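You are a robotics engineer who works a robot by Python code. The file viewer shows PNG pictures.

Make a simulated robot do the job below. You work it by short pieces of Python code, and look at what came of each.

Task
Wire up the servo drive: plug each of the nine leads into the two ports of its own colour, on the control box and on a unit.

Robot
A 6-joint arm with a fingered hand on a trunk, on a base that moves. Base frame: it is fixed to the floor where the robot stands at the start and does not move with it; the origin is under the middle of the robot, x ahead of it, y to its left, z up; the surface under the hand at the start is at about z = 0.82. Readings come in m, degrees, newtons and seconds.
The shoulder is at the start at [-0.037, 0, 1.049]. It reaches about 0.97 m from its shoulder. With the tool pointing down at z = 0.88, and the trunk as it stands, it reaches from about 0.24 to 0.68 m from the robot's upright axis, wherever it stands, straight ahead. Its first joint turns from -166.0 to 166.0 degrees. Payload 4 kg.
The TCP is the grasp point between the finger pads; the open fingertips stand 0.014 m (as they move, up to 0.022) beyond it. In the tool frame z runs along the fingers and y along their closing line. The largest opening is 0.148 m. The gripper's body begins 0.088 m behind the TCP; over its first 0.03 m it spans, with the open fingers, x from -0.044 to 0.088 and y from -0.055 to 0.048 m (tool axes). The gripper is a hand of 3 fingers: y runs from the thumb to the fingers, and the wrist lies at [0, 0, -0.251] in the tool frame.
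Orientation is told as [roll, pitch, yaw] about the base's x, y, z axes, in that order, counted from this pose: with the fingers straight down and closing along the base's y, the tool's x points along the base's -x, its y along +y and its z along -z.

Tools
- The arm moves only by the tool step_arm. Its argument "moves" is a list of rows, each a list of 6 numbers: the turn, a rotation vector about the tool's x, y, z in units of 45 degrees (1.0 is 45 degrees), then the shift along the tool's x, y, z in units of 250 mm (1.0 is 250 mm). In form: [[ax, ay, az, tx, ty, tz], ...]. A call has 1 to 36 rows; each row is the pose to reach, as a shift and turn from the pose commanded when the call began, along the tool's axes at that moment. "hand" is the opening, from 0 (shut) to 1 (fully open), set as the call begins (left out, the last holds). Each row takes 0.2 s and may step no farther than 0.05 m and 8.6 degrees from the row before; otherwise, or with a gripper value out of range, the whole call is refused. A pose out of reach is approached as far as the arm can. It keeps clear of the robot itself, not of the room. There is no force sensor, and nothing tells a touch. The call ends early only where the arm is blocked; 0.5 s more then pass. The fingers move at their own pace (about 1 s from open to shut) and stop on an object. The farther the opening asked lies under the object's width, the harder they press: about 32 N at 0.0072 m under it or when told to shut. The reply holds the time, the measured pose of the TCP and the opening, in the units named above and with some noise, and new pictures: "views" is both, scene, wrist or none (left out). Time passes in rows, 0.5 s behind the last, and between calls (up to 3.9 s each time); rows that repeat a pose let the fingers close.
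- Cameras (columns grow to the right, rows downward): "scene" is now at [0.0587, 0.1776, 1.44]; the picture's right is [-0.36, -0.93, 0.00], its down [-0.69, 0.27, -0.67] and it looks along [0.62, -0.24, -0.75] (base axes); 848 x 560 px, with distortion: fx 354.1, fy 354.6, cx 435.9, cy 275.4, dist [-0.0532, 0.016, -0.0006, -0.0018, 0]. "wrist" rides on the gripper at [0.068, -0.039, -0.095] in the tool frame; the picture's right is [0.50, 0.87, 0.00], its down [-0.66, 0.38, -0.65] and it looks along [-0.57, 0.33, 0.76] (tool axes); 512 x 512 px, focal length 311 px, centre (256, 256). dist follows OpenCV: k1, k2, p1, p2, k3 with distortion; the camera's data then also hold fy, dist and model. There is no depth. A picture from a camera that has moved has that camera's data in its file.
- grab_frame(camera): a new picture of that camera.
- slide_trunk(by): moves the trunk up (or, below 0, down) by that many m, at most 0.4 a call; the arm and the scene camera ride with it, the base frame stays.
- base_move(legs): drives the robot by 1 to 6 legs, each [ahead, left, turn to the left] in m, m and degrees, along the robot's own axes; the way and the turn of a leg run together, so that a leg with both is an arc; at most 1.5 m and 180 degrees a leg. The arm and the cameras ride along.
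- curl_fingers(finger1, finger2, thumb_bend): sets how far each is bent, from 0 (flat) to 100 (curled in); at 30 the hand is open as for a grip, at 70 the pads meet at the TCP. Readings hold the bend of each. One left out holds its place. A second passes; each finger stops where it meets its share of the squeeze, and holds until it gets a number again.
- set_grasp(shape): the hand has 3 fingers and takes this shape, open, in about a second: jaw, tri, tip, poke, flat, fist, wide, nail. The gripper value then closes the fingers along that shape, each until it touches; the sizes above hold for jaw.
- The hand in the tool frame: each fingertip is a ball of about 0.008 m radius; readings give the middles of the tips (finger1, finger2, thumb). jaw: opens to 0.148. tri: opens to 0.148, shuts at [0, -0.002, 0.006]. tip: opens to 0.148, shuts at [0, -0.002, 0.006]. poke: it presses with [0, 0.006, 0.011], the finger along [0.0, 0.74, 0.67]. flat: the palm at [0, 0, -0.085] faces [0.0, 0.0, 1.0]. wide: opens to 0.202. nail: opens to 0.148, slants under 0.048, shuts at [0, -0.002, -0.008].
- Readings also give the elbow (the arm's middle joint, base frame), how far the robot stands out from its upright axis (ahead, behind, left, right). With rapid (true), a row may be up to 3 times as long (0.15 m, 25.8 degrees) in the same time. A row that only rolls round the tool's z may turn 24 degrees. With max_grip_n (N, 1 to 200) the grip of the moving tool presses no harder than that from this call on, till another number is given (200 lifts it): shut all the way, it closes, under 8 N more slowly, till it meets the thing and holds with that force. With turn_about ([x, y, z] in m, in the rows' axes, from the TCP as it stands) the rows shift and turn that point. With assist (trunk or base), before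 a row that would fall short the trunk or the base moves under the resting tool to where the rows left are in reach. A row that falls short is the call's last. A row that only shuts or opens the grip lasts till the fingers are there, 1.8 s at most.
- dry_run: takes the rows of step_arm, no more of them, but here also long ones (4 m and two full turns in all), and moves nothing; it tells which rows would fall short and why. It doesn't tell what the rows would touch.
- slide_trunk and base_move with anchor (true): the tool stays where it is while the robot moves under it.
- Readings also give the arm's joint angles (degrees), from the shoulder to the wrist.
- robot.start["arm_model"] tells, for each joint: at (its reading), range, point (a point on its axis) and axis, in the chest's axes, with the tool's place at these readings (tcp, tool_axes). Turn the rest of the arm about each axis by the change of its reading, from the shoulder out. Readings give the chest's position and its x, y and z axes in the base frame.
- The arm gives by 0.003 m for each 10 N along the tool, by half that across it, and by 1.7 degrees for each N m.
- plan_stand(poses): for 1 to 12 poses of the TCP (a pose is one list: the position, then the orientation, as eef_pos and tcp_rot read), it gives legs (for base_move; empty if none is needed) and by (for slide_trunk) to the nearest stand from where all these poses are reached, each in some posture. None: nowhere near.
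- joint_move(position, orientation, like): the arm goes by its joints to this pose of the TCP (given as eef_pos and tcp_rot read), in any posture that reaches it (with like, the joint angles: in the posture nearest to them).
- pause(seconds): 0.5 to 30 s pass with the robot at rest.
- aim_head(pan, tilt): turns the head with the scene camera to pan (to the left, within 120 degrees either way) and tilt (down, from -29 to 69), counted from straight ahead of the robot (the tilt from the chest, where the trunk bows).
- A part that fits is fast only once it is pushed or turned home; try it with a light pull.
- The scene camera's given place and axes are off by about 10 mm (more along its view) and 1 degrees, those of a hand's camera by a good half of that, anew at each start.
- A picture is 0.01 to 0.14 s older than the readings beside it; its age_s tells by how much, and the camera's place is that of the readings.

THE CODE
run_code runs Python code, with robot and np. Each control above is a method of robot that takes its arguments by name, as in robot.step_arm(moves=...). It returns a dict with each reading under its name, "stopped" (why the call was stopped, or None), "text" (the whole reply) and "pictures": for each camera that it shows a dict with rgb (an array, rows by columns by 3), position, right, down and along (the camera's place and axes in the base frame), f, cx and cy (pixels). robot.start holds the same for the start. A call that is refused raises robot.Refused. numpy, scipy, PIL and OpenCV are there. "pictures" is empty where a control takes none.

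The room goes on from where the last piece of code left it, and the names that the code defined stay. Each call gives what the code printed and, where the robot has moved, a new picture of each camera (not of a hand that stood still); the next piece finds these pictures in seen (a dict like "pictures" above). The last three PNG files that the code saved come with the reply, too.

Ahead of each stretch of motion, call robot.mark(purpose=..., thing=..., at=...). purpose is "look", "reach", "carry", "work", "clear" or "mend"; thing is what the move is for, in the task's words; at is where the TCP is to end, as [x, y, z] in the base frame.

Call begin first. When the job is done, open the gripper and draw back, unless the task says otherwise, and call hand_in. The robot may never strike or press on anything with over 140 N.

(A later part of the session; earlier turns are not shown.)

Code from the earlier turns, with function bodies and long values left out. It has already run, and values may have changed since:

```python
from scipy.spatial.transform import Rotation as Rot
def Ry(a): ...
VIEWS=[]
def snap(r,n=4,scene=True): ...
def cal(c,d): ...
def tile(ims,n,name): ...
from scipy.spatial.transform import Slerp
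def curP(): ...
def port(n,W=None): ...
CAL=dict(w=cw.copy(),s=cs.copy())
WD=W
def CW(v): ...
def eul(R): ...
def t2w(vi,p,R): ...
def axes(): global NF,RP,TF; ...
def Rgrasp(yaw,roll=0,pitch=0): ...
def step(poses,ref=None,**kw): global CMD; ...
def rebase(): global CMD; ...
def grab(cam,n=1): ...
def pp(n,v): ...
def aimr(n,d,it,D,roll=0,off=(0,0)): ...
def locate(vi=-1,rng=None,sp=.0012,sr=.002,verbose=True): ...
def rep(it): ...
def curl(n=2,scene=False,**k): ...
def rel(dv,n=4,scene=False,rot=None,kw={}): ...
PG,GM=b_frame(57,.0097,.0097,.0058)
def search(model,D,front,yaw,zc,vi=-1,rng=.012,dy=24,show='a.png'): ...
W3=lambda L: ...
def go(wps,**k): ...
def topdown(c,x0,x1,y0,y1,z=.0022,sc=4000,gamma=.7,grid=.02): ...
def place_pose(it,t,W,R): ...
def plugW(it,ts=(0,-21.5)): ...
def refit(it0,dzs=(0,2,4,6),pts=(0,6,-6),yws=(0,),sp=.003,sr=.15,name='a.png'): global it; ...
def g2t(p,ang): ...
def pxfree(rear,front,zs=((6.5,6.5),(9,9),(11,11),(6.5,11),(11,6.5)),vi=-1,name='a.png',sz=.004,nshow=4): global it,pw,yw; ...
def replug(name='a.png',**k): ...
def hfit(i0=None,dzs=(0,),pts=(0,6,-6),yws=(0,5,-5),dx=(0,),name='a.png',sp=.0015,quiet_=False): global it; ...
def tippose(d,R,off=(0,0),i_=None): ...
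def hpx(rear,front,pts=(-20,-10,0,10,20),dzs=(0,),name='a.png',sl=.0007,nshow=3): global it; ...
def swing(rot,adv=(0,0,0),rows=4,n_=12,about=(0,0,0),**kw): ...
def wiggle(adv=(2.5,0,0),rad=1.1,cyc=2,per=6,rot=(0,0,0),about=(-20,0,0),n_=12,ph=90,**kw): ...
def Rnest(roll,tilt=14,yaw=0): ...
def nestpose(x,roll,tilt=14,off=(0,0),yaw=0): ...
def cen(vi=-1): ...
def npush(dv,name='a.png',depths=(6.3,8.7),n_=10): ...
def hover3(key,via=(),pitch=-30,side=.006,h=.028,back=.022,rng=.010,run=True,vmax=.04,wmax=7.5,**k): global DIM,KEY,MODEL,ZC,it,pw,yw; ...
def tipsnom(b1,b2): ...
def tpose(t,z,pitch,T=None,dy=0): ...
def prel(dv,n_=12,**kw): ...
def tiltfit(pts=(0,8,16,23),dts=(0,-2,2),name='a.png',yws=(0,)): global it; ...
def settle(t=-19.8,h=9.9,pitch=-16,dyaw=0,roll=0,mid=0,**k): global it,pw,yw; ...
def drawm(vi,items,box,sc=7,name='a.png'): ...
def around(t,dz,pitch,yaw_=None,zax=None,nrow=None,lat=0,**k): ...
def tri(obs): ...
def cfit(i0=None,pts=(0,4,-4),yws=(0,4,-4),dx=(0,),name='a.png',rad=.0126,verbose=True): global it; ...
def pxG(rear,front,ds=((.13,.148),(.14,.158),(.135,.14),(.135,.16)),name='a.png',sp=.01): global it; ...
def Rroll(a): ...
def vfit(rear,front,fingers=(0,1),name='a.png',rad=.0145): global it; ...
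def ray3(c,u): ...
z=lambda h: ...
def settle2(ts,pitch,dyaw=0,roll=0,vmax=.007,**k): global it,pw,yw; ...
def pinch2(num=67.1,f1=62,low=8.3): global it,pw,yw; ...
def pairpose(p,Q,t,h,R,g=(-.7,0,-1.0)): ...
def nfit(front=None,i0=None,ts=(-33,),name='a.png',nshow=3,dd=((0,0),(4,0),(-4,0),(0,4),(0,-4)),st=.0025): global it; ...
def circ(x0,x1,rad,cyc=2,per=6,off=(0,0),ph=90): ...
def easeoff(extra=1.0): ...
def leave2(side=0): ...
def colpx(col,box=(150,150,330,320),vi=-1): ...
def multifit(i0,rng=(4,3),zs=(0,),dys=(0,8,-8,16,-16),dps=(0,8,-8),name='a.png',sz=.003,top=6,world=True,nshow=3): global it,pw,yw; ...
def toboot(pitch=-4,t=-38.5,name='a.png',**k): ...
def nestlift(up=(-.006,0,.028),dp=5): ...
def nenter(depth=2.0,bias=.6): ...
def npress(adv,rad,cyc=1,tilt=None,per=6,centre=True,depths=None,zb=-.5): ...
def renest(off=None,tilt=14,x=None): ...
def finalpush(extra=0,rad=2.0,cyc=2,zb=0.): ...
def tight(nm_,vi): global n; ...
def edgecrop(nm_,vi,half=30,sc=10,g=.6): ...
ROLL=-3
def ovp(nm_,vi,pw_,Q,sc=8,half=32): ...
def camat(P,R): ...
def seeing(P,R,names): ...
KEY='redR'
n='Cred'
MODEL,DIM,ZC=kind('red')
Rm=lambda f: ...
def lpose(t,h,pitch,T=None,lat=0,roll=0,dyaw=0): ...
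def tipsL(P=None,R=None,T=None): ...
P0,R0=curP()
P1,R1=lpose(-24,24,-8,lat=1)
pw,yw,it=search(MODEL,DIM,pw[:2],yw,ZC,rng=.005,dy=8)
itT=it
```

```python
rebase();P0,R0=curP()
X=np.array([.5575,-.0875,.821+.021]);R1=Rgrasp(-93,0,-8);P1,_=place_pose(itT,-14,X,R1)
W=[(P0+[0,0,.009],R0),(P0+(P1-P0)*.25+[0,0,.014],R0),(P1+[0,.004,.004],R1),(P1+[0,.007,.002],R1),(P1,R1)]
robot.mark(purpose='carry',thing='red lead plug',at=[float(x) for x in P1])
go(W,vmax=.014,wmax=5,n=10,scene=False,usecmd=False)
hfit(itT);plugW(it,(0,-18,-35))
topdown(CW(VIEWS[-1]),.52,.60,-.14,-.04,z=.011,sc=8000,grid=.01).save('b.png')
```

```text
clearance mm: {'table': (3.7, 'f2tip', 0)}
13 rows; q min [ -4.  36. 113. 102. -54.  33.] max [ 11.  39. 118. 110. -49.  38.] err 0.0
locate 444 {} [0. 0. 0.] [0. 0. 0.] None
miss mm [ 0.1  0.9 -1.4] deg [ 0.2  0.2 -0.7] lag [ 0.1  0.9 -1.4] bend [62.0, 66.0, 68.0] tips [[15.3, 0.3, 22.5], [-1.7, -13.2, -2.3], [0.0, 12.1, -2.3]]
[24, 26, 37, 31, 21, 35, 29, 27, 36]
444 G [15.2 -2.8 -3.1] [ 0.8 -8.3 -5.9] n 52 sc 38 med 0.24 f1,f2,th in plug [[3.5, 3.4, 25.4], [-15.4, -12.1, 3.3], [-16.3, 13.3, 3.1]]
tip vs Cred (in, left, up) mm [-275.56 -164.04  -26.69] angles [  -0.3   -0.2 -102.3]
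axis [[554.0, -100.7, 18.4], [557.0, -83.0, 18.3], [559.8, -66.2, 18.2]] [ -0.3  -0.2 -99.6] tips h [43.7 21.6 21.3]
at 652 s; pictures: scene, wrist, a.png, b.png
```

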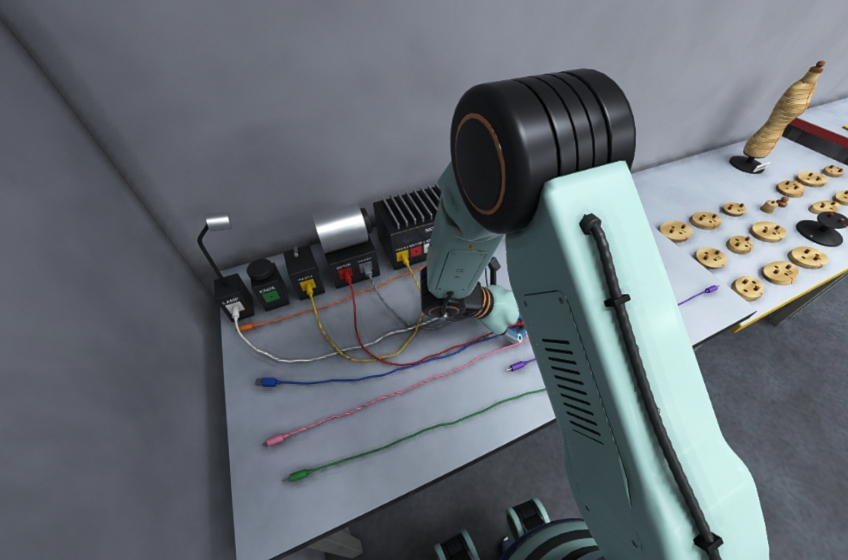

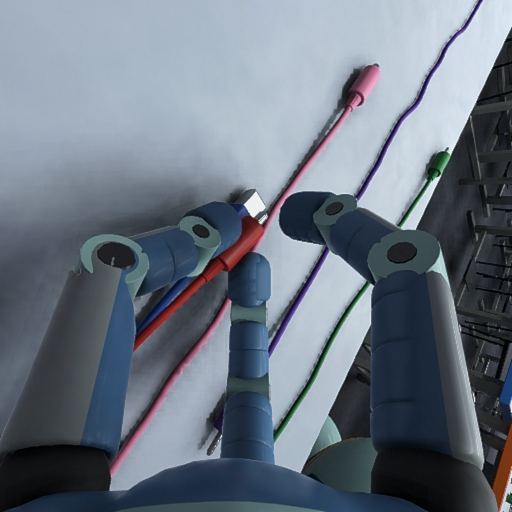

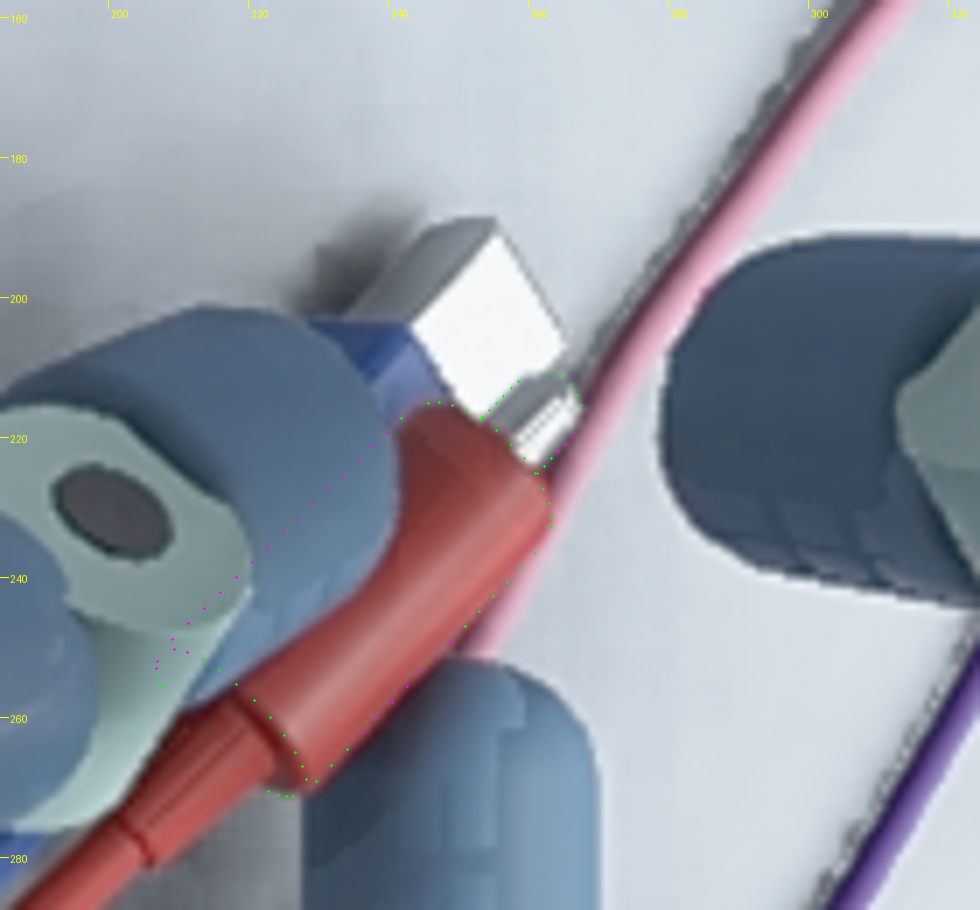

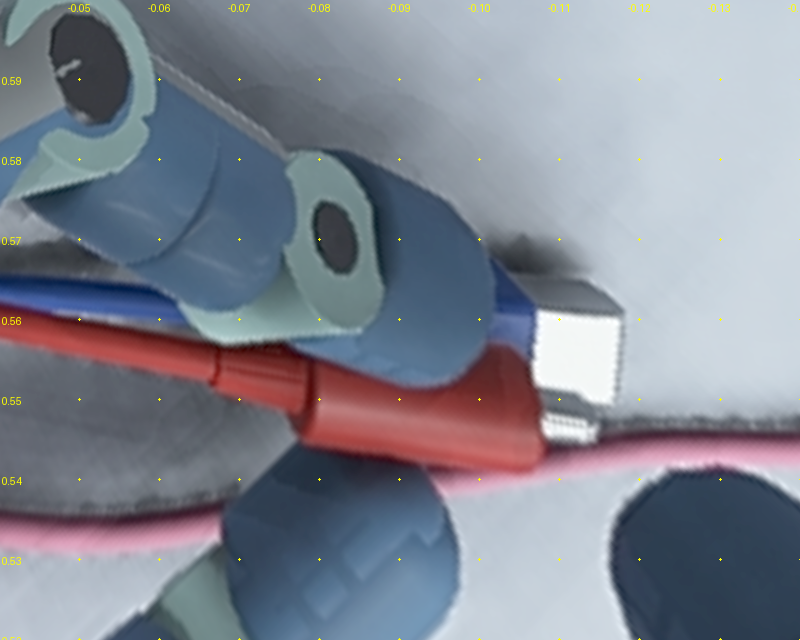

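```python
yw=-99.6;rebase()
prel([(2,.3,-.6),(3.2,.5,-2.2)],n_=2)
curl(finger1=63,finger2=65.4,thumb_bend=65.4,n=10)
multifit(dict(it,vi=len(VIEWS)-1),zs=(0,1.2),world=False,dys=(0,4,-4),dps=(0,4,-4))
topdown(CW(VIEWS[-1]),.52,.60,-.14,-.04,z=.0093,sc=8000,grid=.01).save('b.png')
```

```text
moved [ 1.7  0.1 -0.6] asked [ 3.2  0.5 -2.2] h [43.1 19.3 21.8]
locate 446 {} [0. 0. 0.] [0. 0. 0.] None
bend [63.0, 65.0, 65.0] tips [[14.1, 0.7, 21.7], [-1.3, -14.3, -3.5], [-2.4, 15.4, -3.7]] lag [-1.1  1.6  0.6]
52 0.25 axis [[554.9, -102.0, 19.6], [556.0, -84.1, 19.2], [557.0, -67.1, 18.8]] [ -0.4  -1.3 -93.5] tips h [41.5 18.8 18.6]
47 0.24 axis [[554.5, -101.3, 18.9], [557.5, -83.7, 21.2], [560.3, -67.1, 23.3]] [ -0.3   7.2 -99.6] tips h [41.5 18.8 18.6]
43 0.24 axis [[554.1, -102.5, 18.8], [555.8, -84.6, 18.1], [557.5, -67.7, 17.5]] [ -0.4  -2.1 -95.5] tips h [41.5 18.8 18.6]
446 G [14.2 -0.6 -0.3] [-0.2 -9.6  0.2] n 71 sc 52 med 0.25 f1,f2,th in plug [[3.6, 1.3, 21.7], [-15.9, -13.6, -0.6], [-16.9, 16.1, -0.5]]
at 654 s; pictures: scene, wrist, a.png, b.png
```

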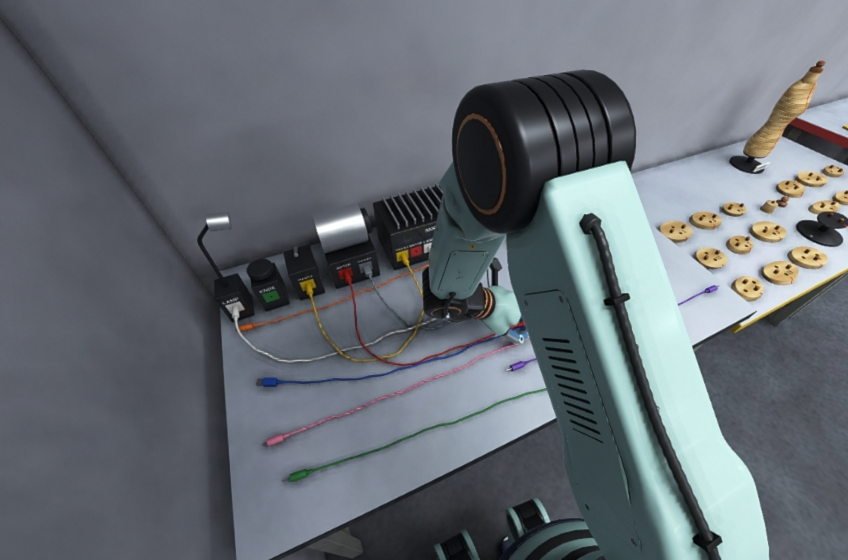

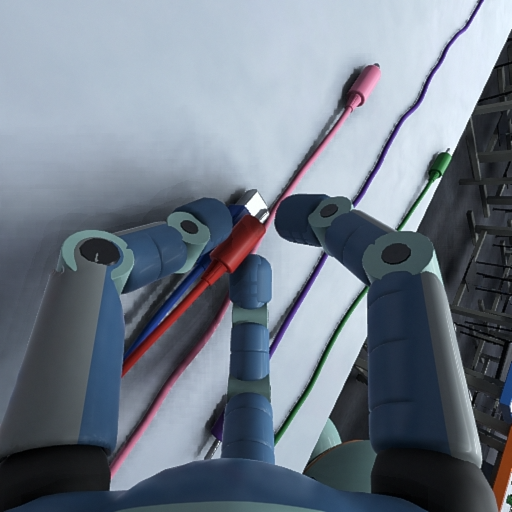

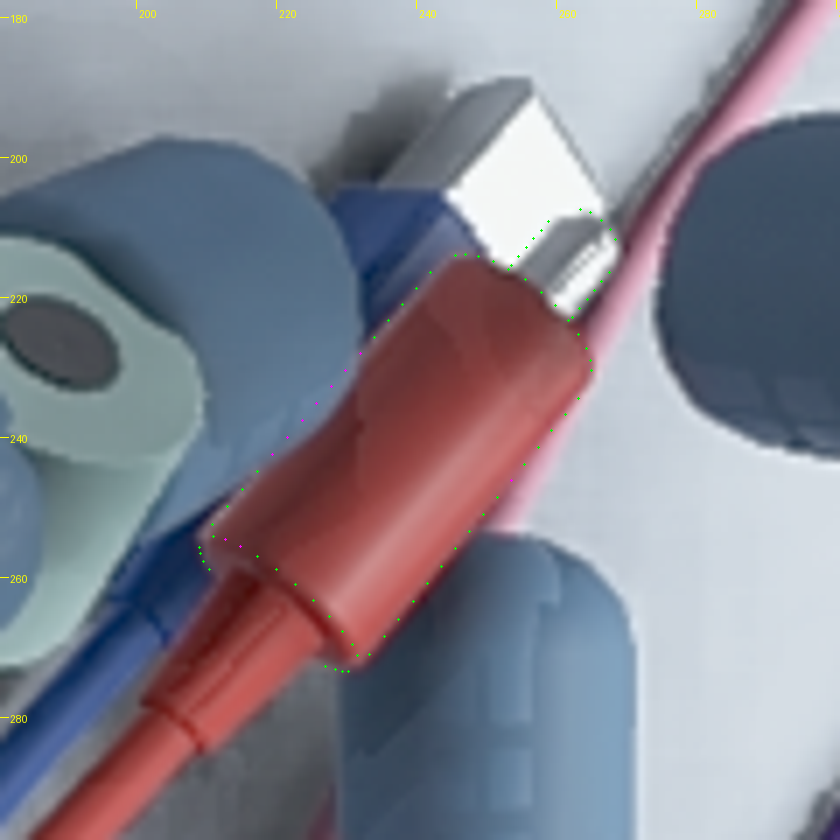

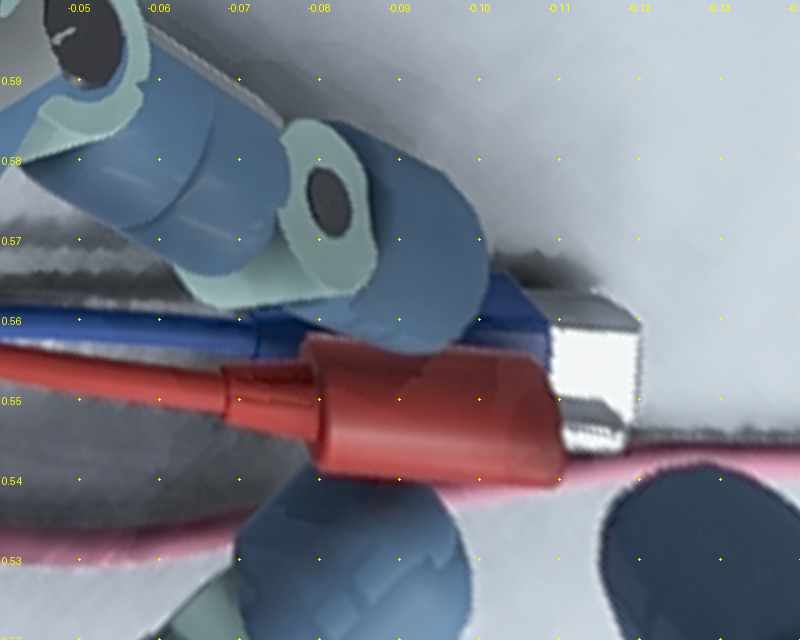

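```python
def toboot2(pitch=0,t=-38.5,dh=-5.,name='a.png',mid=-1.,**k):
    rebase();p,Q=t2w(it['vi'],it['p'],it['R']);y=eul(Q)[2];R1=Rgrasp(y,0,pitch);P,R=curP();Rm=Slerp([0,1],Rot.from_matrix([R,R1]))(.6).as_matrix()
    hb=((p+Q[:,0]*t/1000)[2]-WD['zt'])*1000
    robot.mark(purpose='reach',thing=KEY[:-1]+' lead plug',at=[float(x) for x in pairpose(p,Q,t,9,R1)[0]])
    go([(pairpose(p,Q,-32,hb+mid,R1)[0],Rm),pairpose(p,Q,t,max(8.6,hb+dh),R1,g=(-2,0,-3.5))],vmax=.007,n=2,scene=False,usecmd=False,**k)
    curl(finger1=65,finger2=67.8,thumb_bend=67.8,n=10);multifit(it,rng=(2,1.5),dys=(0,4,-4),dps=(0,4,-4),nshow=2,name=name)
toboot2(0,-39,-5.5)
```

```text
clearance mm: {'table': (5.0, 'thtip', 5)}
6 rows; q min [ -9.  37. 115. 110. -62.  38.] max [ -3.  42. 117. 110. -54.  44.] err 0.0
locate 447 {} [0. 0. 0.] [0. 0. 0.] None
miss mm [ 1.9 -0.4  0.7] deg [-0.2 -0.2  0.3] lag [ 1.9 -0.4  0.7] bend [63.0, 65.0, 65.0] tips [[14.1, 0.7, 21.7], [-1.3, -14.3, -3.5], [-2.4, 15.4, -3.7]]
locate 448 {} [0. 0. 0.] [0. 0. 0.] None
bend [65.0, 67.0, 67.0] tips [[12.8, -0.4, 19.2], [-1.1, -12.2, -1.3], [-0.8, 12.4, -2.0]] lag [ 2.  -0.3  0.7]
51 0.14 axis [[554.7, -103.5, 19.3], [556.3, -85.6, 18.6], [557.8, -68.7, 18.0]] [ -0.4  -2.2 -95. ] tips h [36.7 16.  15.5]
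51 0.14 axis [[554.7, -103.5, 19.3], [556.3, -85.6, 18.6], [557.8, -68.7, 17.9]] [ -0.3  -2.3 -95. ] tips h [36.7 16.  15.5]
448 G [38.4 -2.3  1.8] [-0.6 -2.  -1.8] n 58 sc 51 med 0.14 f1,f2,th in plug [[-25.0, 0.9, 18.3], [-39.2, -11.2, -1.8], [-39.7, 13.4, -2.3]]
at 656 s; pictures: scene, wrist, a.png
```

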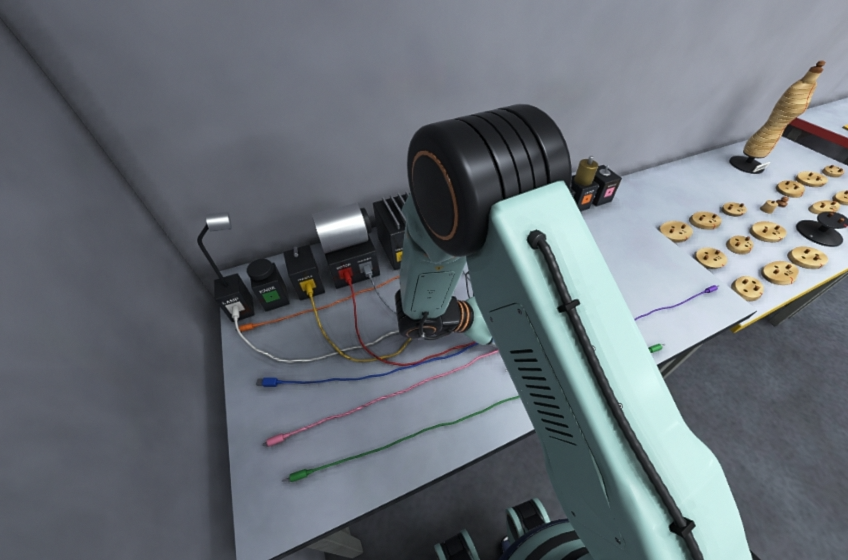

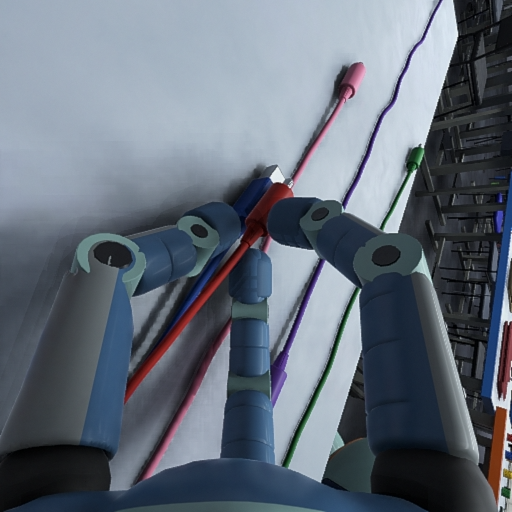

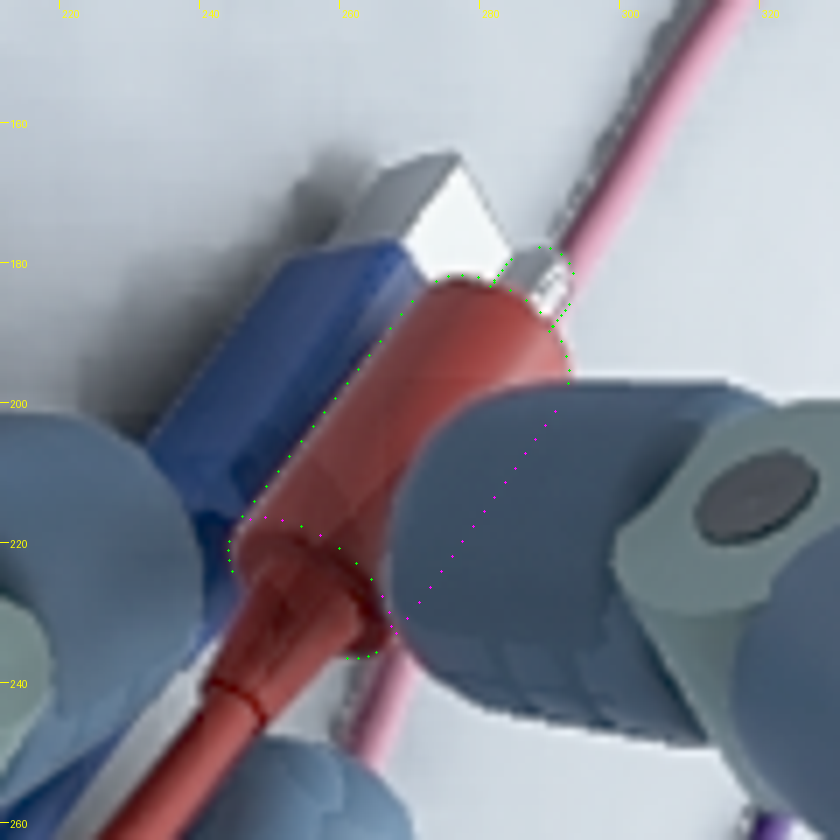

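```python
rebase();prel([(-.6,-.6,-1.2),(-1.2,-1.0,-2.5)],n_=2)
nestlift(up=(-.004,0,.026),dp=6)
nfit((272,188),ts=(-33,-35,-37,-39),name='c.png')
```

```text
moved [-0.4 -1.7 -2.5] asked [-1.2 -1.  -2.5] h [34.2 13.5 13. ]
locate 450 {} [0. 0. 0.] [0. 0. 0.] None
bend [66.0, 69.0, 70.0] tips [[11.8, 0.4, 12.3], [1.9, -8.1, 0.2], [-0.1, 8.4, 0.8]] lag [-0.5 -0.9  2.2]
clearance mm: {'table': (11.5, 'f2dist', 0)}
5 rows; q min [-11.  41. 114. 109. -69.  44.] max [ -9.  42. 115. 110. -63.  45.] err 0.0
locate 451 {} [0. 0. 0.] [0. 0. 0.] None
miss mm [ 0.7 -0.5 -0.9] deg [0.3 0.1 0. ] lag [ 0.7 -0.5 -0.9] bend [71.0, 68.0, 70.0] tips [[7.4, -0.6, 7.7], [0.7, -9.2, -1.5], [1.3, 7.9, 0.6]]
451 G [35.9  1.6 -3.1] [-0.2  9.   3.6] n 16 sc 11 med 0.19 f1,f2,th in plug [[-29.9, -0.4, 6.2], [-35.6, -8.6, -4.1], [-34.3, 8.5, -1.7]]
451 G [38.5  0.9 -1.6] [-0.   6.4  2.7] n 11 sc 8 med 0.13 f1,f2,th in plug [[-32.0, -0.1, 5.8], [-38.0, -8.3, -4.2], [-36.8, 8.7, -1.9]]
451 G [39.8 -1.7 -5.3] [-0.4 11.9 -1.6] n 12 sc 8 med 0.2 f1,f2,th in plug [[-34.3, 0.2, 6.0], [-38.8, -8.5, -4.4], [-39.1, 8.6, -2.2]]
tip vs Cred (in, left, up) mm [-269.56 -161.27   -2.62] angles [ -0.5   2.9 -92.3]
at 659 s; pictures: scene, wrist, b.png, a.png, c.png
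```

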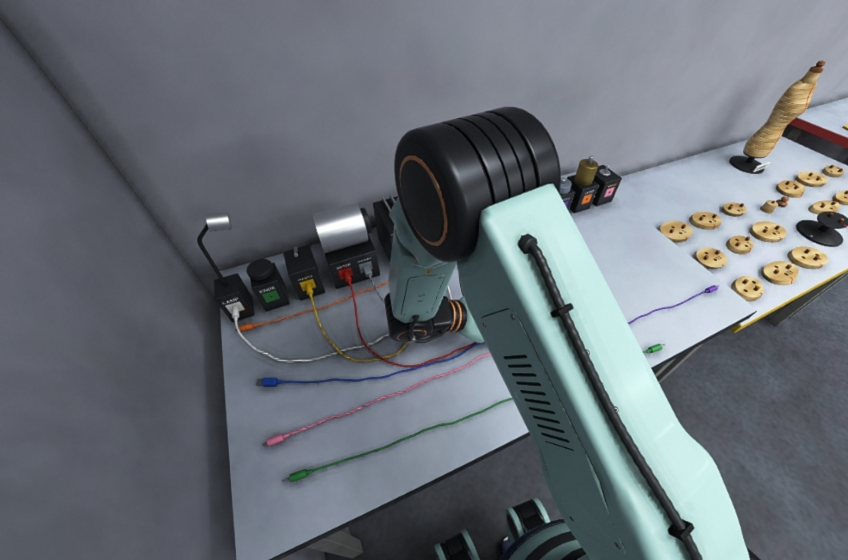

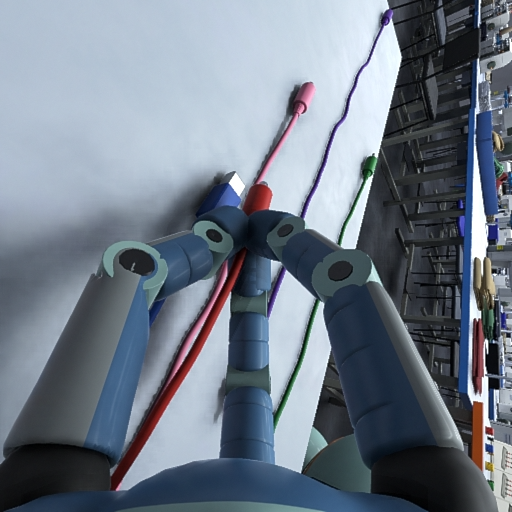

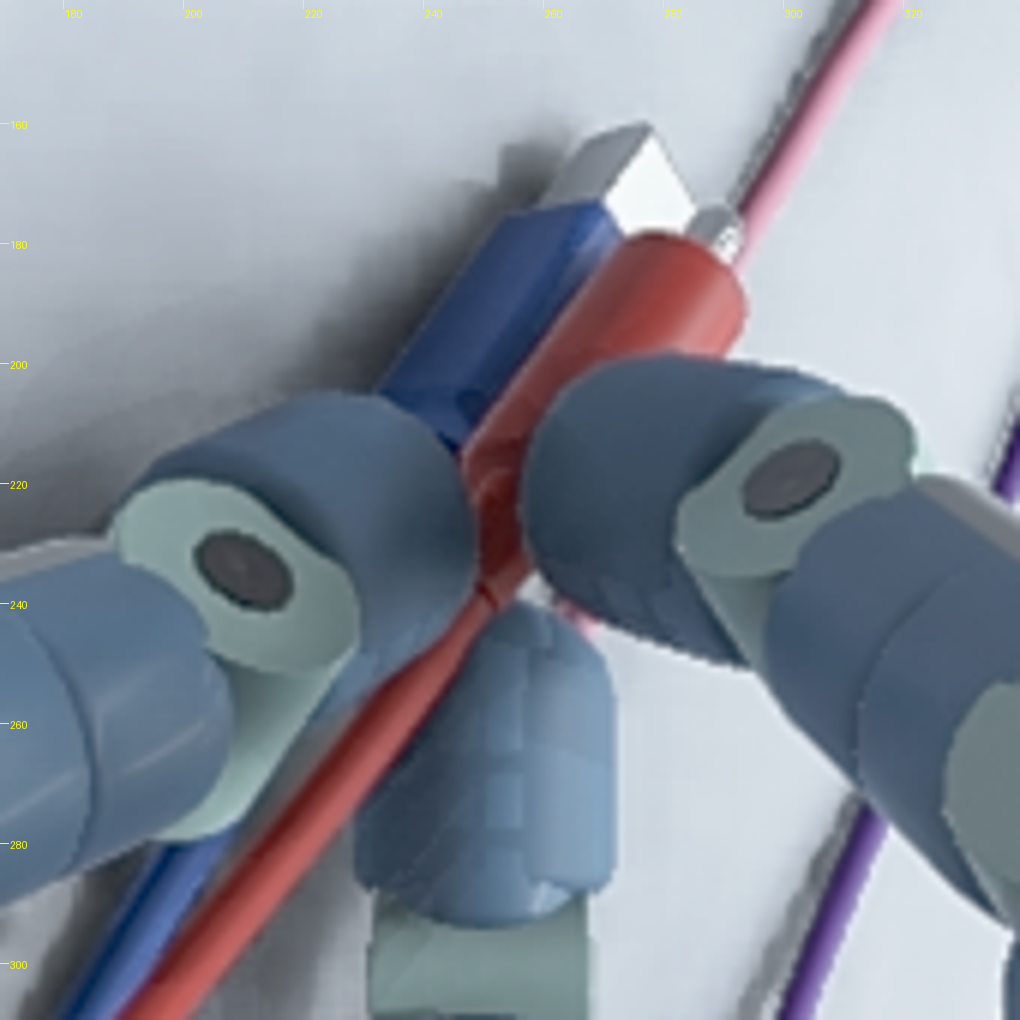

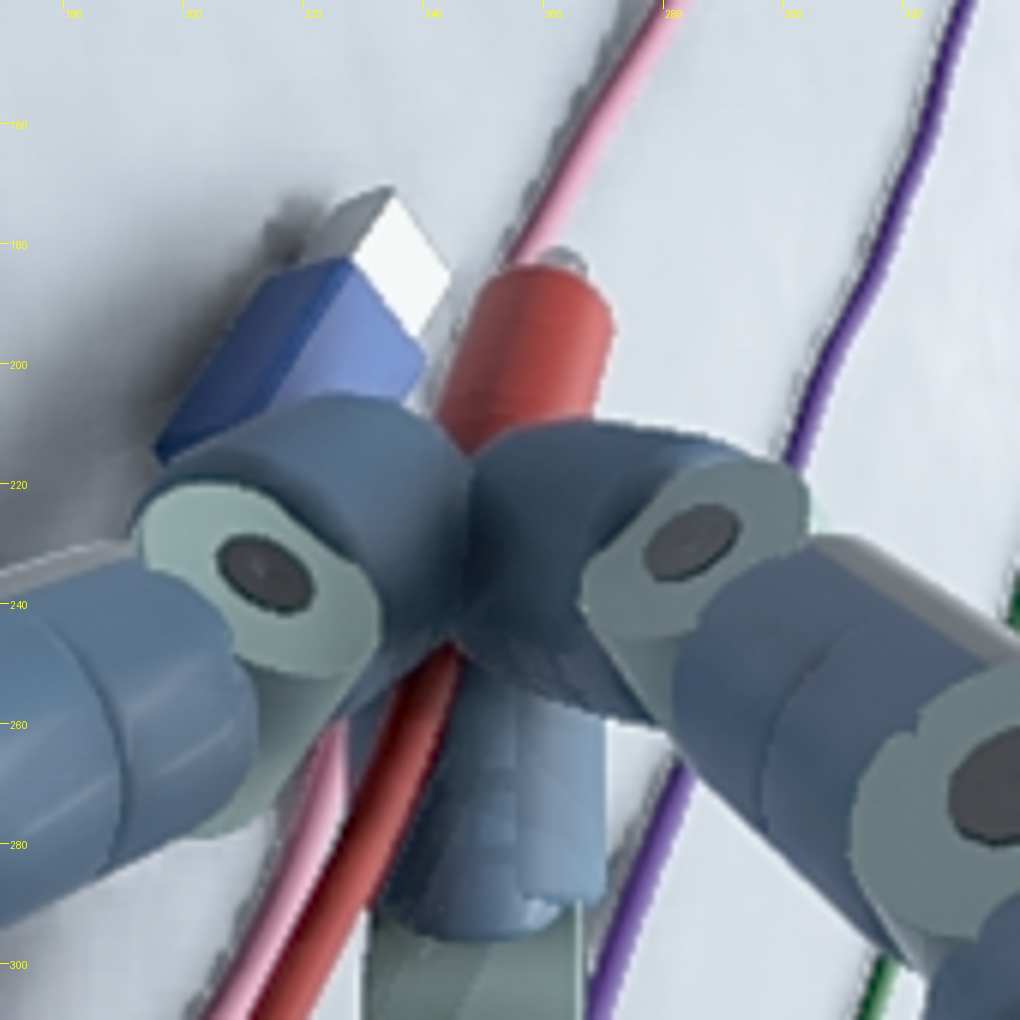

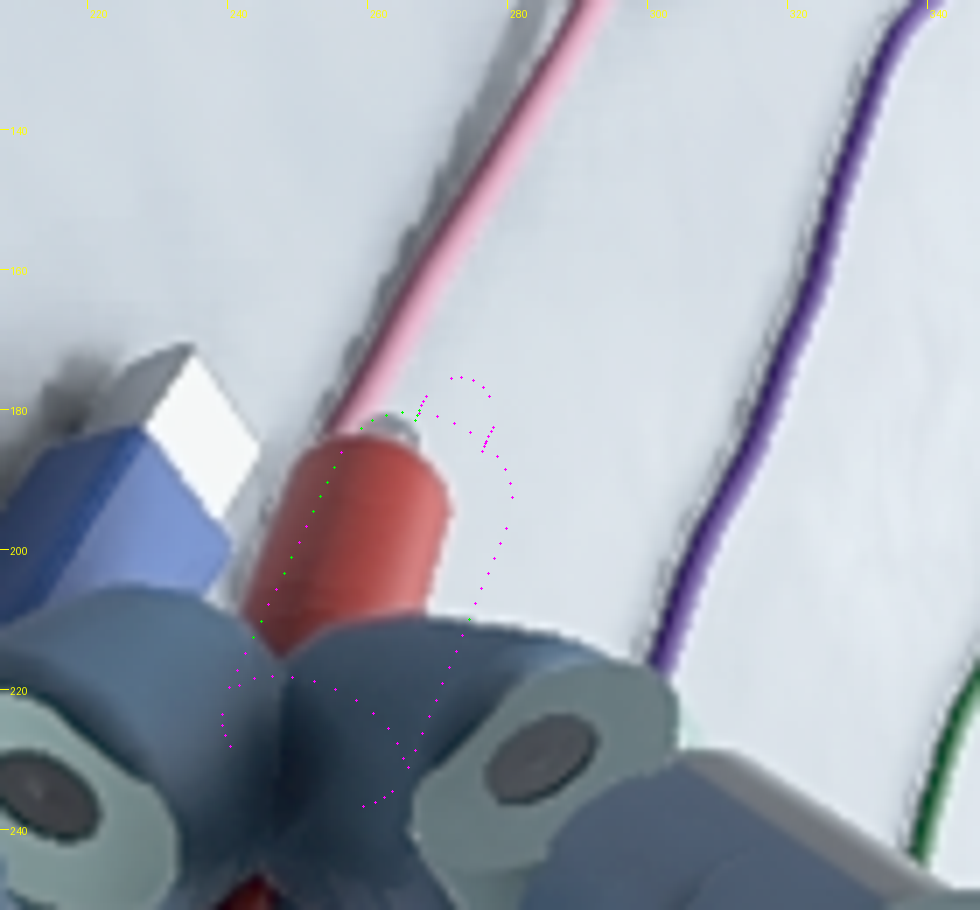

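```python
nfit((261.5,191),ts=(-31,-33,-35,-37,-39),name='c.png')
tgt=aimr(n,.006,it,DIM,roll=ROLL);P0,R0=curP()
Rm=lambda f:Slerp([0,1],Rot.from_matrix([R0,tgt[1]]))(f).as_matrix()
print(eul(tgt[1]@GM.T),tgt[0])
W=[(np.array([.60,-.045,.885]),Rm(.25)),(np.array([.67,.015,.895]),Rm(.65)),(np.array([.735,.058,.89]),Rm(.95)),(tgt[0]+RP@[-.012,0,.006],tgt[1]),tgt]
ps=go(W,run=False,vmax=.022,wmax=6)
```

```text
451 G [ 40.3  -2.4 -14.3] [-0.8 23.2 -2.8] n 47 sc 37 med 0.22 f1,f2,th in plug [[-39.0, 0.0, 7.2], [-41.1, -8.7, -3.8], [-42.1, 8.3, -1.7]]
451 G [ 36.6  -0.5 -10.9] [-0.9 20.8  0.3] n 46 sc 36 med 0.21 f1,f2,th in plug [[-33.9, -0.1, 7.0], [-37.0, -8.5, -4.1], [-37.1, 8.6, -1.6]]
451 G [ 36.4  -0.4 -10.7] [-1.5 20.7  0.4] n 46 sc 35 med 0.21 f1,f2,th in plug [[-33.7, -0.2, 6.9], [-36.7, -8.5, -4.3], [-36.8, 8.5, -1.6]]
tip vs Cred (in, left, up) mm [-274.96 -165.95  -15.42] angles [ -0.4  17.1 -98.5]
[ -3.8 -23.    6.8] [0.7627 0.065  0.8633]
clearance mm: {}
20 rows; q min [-14.  38. 115. -10. -83.  45.] max [  5.  50. 135. 108. -68.  63.] err 0.0
at 659 s; pictures: c.png
```

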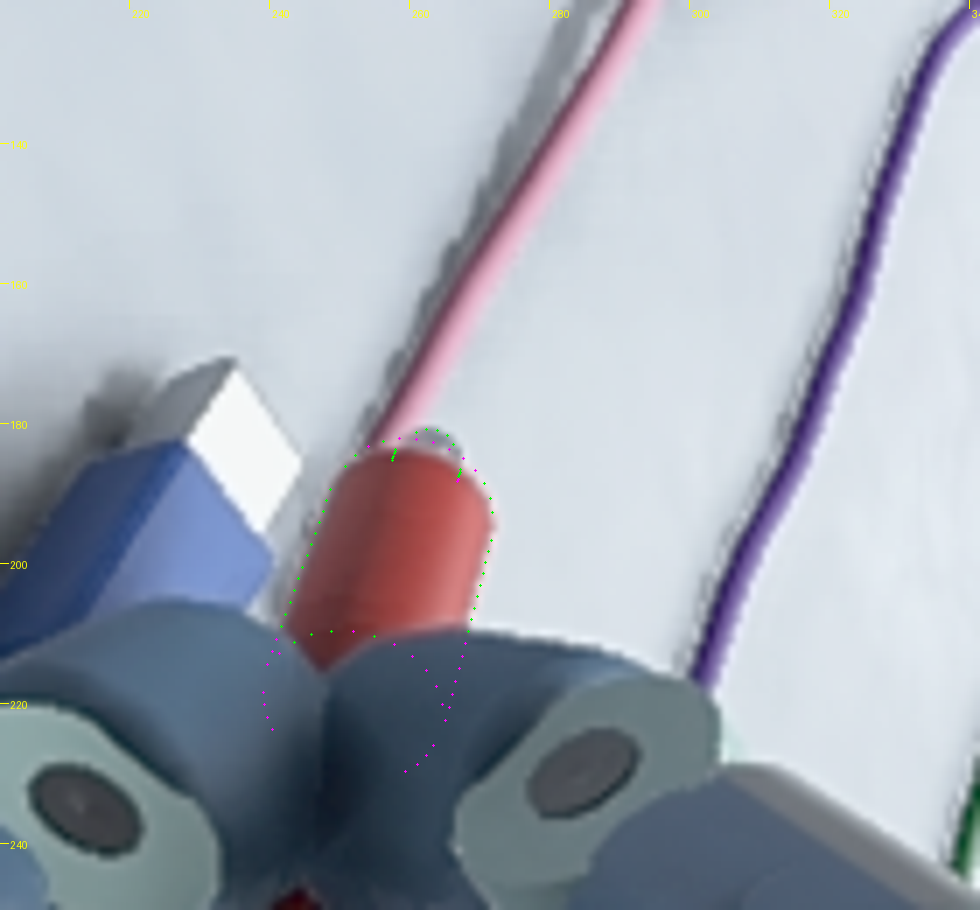

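```python
robot.mark(purpose='carry',thing='red lead plug',at=[float(x) for x in tgt[0]])
rebase();go(W,vmax=.022,wmax=6,n=10,scene=False,usecmd=False)
nfit(nshow=3)
```

```text
clearance mm: {}
20 rows; q min [-14.  38. 115. -10. -83.  45.] max [  5.  50. 135. 108. -68.  63.] err 0.0
locate 452 {'Cyellow': 31, 'Cred': 31, 'Cwhite': 11} [0.71 0.81 1.39] [0.03 0.03 0.04] 0.05
miss mm [ 0.2 -1.8 -0. ] deg [ 0.1 -0.2  0.2] lag [ 0.2 -1.8 -0. ] bend [71.0, 68.0, 70.0] tips [[7.4, -0.6, 7.7], [0.7, -9.2, -1.5], [1.3, 7.2, 0.7]]
452 G [ 39.7  -2.3 -17.5] [-0.5 28.4 -2.3] n 55 sc 38 med 0.33 f1,f2,th in plug [[-40.4, 0.4, 6.8], [-41.6, -8.4, -4.4], [-42.7, 8.0, -2.3]]
452 G [ 39.8  -0.9 -15.9] [ 0.3 26.  -0. ] n 43 sc 28 med 0.23 f1,f2,th in plug [[-39.5, 0.3, 7.0], [-41.4, -8.4, -4.2], [-41.9, 8.0, -2.0]]
452 G [ 39.9  -6.3 -16.1] [-3.1 26.1 -8.6] n 32 sc 20 med 0.3 f1,f2,th in plug [[-40.1, 0.4, 6.9], [-40.9, -8.5, -4.2], [-43.5, 7.7, -2.2]]
tip vs Cred (in, left, up) mm [-5.17 -1.72 -3.88] angles [-3.1  5.1  0.5]
at 664 s; pictures: scene, wrist, a.png
```

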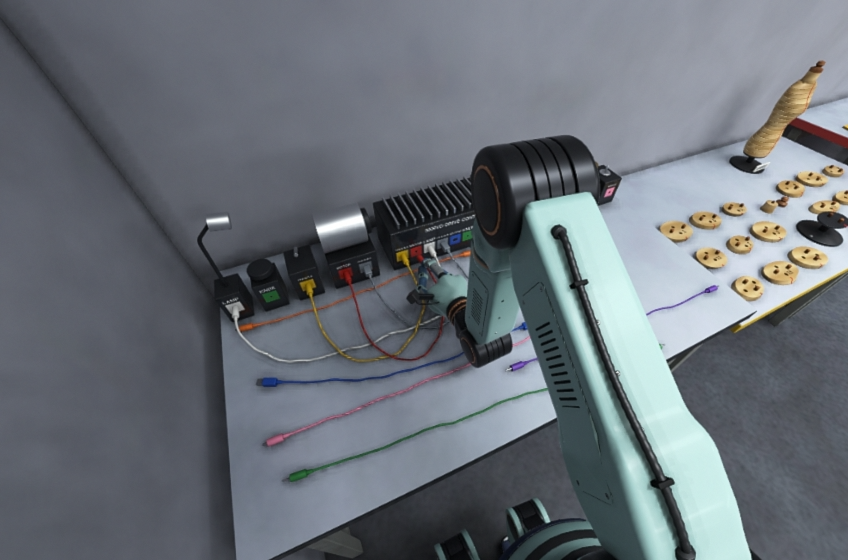

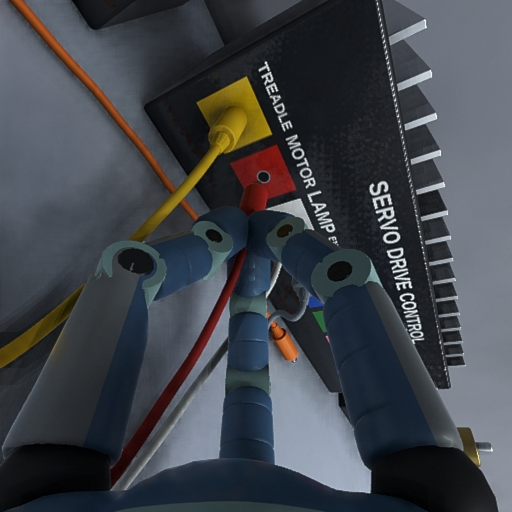

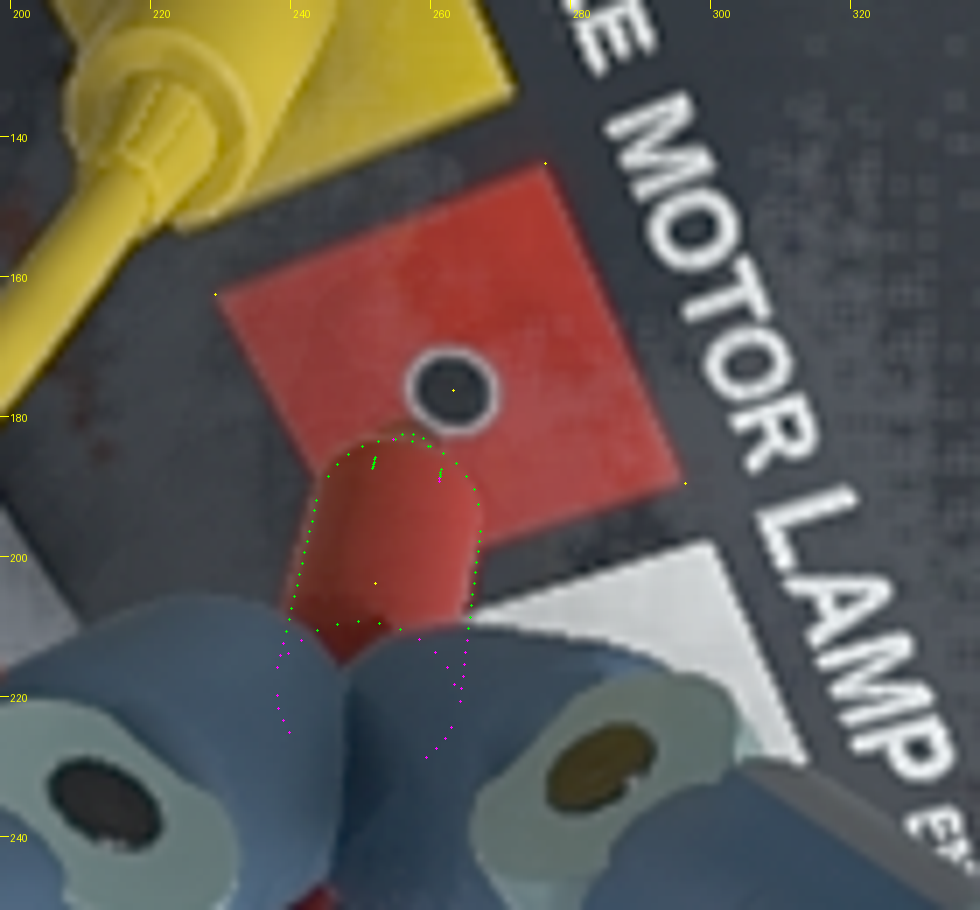

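```python
def toray(dist=3.,dtilt=0.):
    """tip onto the camera's ray to the hole, dist mm before it; the hand turns nose-up by dtilt about the tip"""
    rebase();P,R=curP();p,Q=t2w(it['vi'],it['p'],it['R']);tip=p+Q[:,0]*DIM['l'];c=CW(VIEWS[-1]);S=RP@Ry(-dtilt)@RP.T
    u=S@(tip-c['position']);u/=np.linalg.norm(u);goal=port(n)-u*dist/1000;P1=goal+S@(P-tip);print('ray',(RP.T@u).round(2))
    Sm=RP@Ry(-dtilt*.6)@RP.T;d=RP.T@(P1-P)
    step([(P+RP@(d*[.3,.7,.7]),Sm@R),(P+RP@(d*[.8,1,1]),S@R),(P1,S@R)]);snap(robot.pause(seconds=.5) if False else LASTR[0],10,False);locate();return nfit(nshow=2)
LASTR=[None]
_step0=step
def step(poses,ref=None,**kw):
    r=_step0(poses,ref,**kw);LASTR[0]=r;return r
robot.mark(purpose='work',thing='red lead plug into its port',at=[float(x) for x in pp(n,(-34,0,-4))])
toray(3.5,2.5)
```

```text
ray [ 0.86 -0.4  -0.32]
locate 453 {'Cyellow': 31, 'Cred': 30, 'Cwhite': 8} [1.29 1.97 0.34] [ 0.06  0.   -0.  ] 0.05
453 G [ 39.7  -2.2 -17.7] [-0.4 28.4 -1.9] n 41 sc 33 med 0.21 f1,f2,th in plug [[-40.5, 0.5, 7.0], [-41.8, -8.2, -4.2], [-42.8, 8.2, -2.1]]
453 G [ 39.7  -2.2 -17.7] [-0.3 28.4 -1.9] n 40 sc 33 med 0.2 f1,f2,th in plug [[-40.5, 0.5, 7.0], [-41.8, -8.2, -4.2], [-42.8, 8.2, -2.2]]
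tip vs Cred (in, left, up) mm [-3.96  2.05  0.01] angles [-3.2  2.9  0.7]
at 665 s; pictures: scene, wrist, a.png
```

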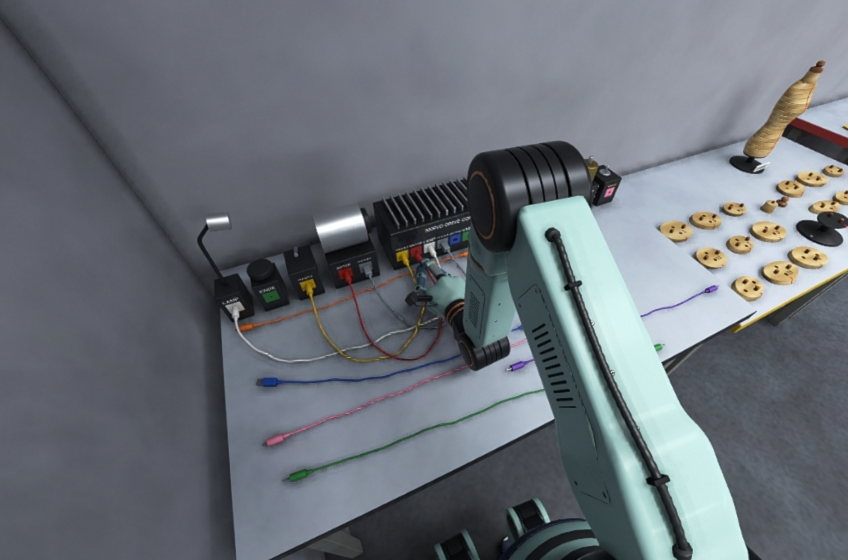

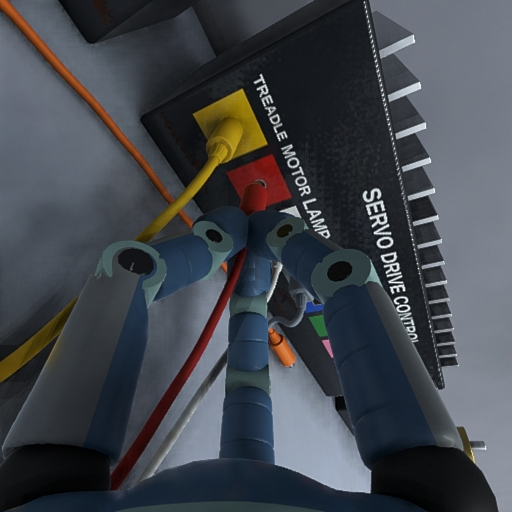

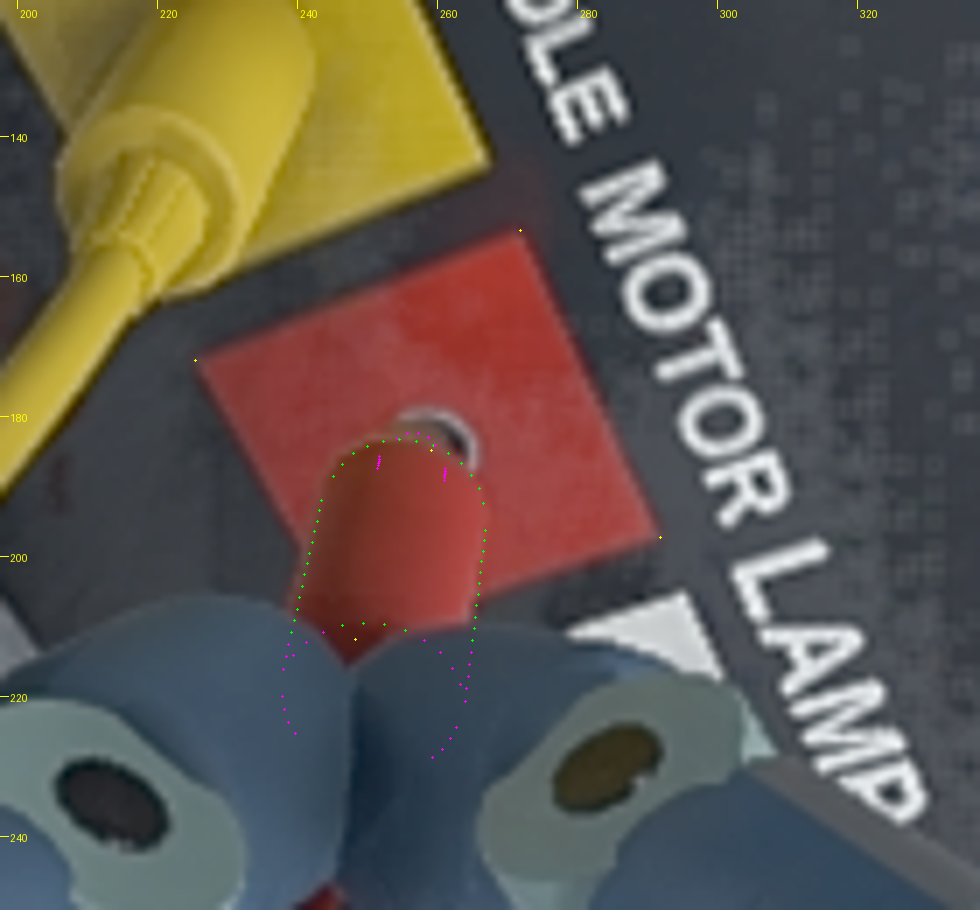

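```python
rebase();rel([(1.2,-.7,1.0),(3.0,-1.5,.4),(4.6,-2.2,-.1),(6.5,-2.4,-.2)],n=10);nfit(nshow=2);print(cen())
```

```text
locate 454 {'Cwhite': 1, 'Cyellow': 31, 'Cred': 28, 'Cgrey': 1} [ 1.21  0.34 -0.01] [0.02 0.   0.02] 0.08
moved [ 6.39 -0.79 -0.24] asked [ 6.5 -2.4 -0.2] lag [-0.1  1.6 -0. ] tips [[7.4, -0.6, 7.7], [0.7, -9.2, -1.5], [1.3, 7.2, 0.7]]
454 G [ 39.9  -2.2 -17.6] [-0.3 28.  -1.8] n 40 sc 32 med 0.17 f1,f2,th in plug [[-40.6, 0.5, 7.1], [-41.9, -8.2, -4.1], [-42.9, 8.2, -2.1]]
454 G [ 39.9  -2.1 -17.6] [-0.3 28.  -1.7] n 40 sc 32 med 0.19 f1,f2,th in plug [[-40.6, 0.5, 7.0], [-42.0, -8.2, -4.1], [-42.9, 8.2, -2.1]]
tip vs Cred (in, left, up) mm [ 2.54  1.46 -0.  ] angles [-3.3  2.6  0.9]
[-47.9   0.8   2.6]
at 666 s; pictures: scene, wrist, a.png
```

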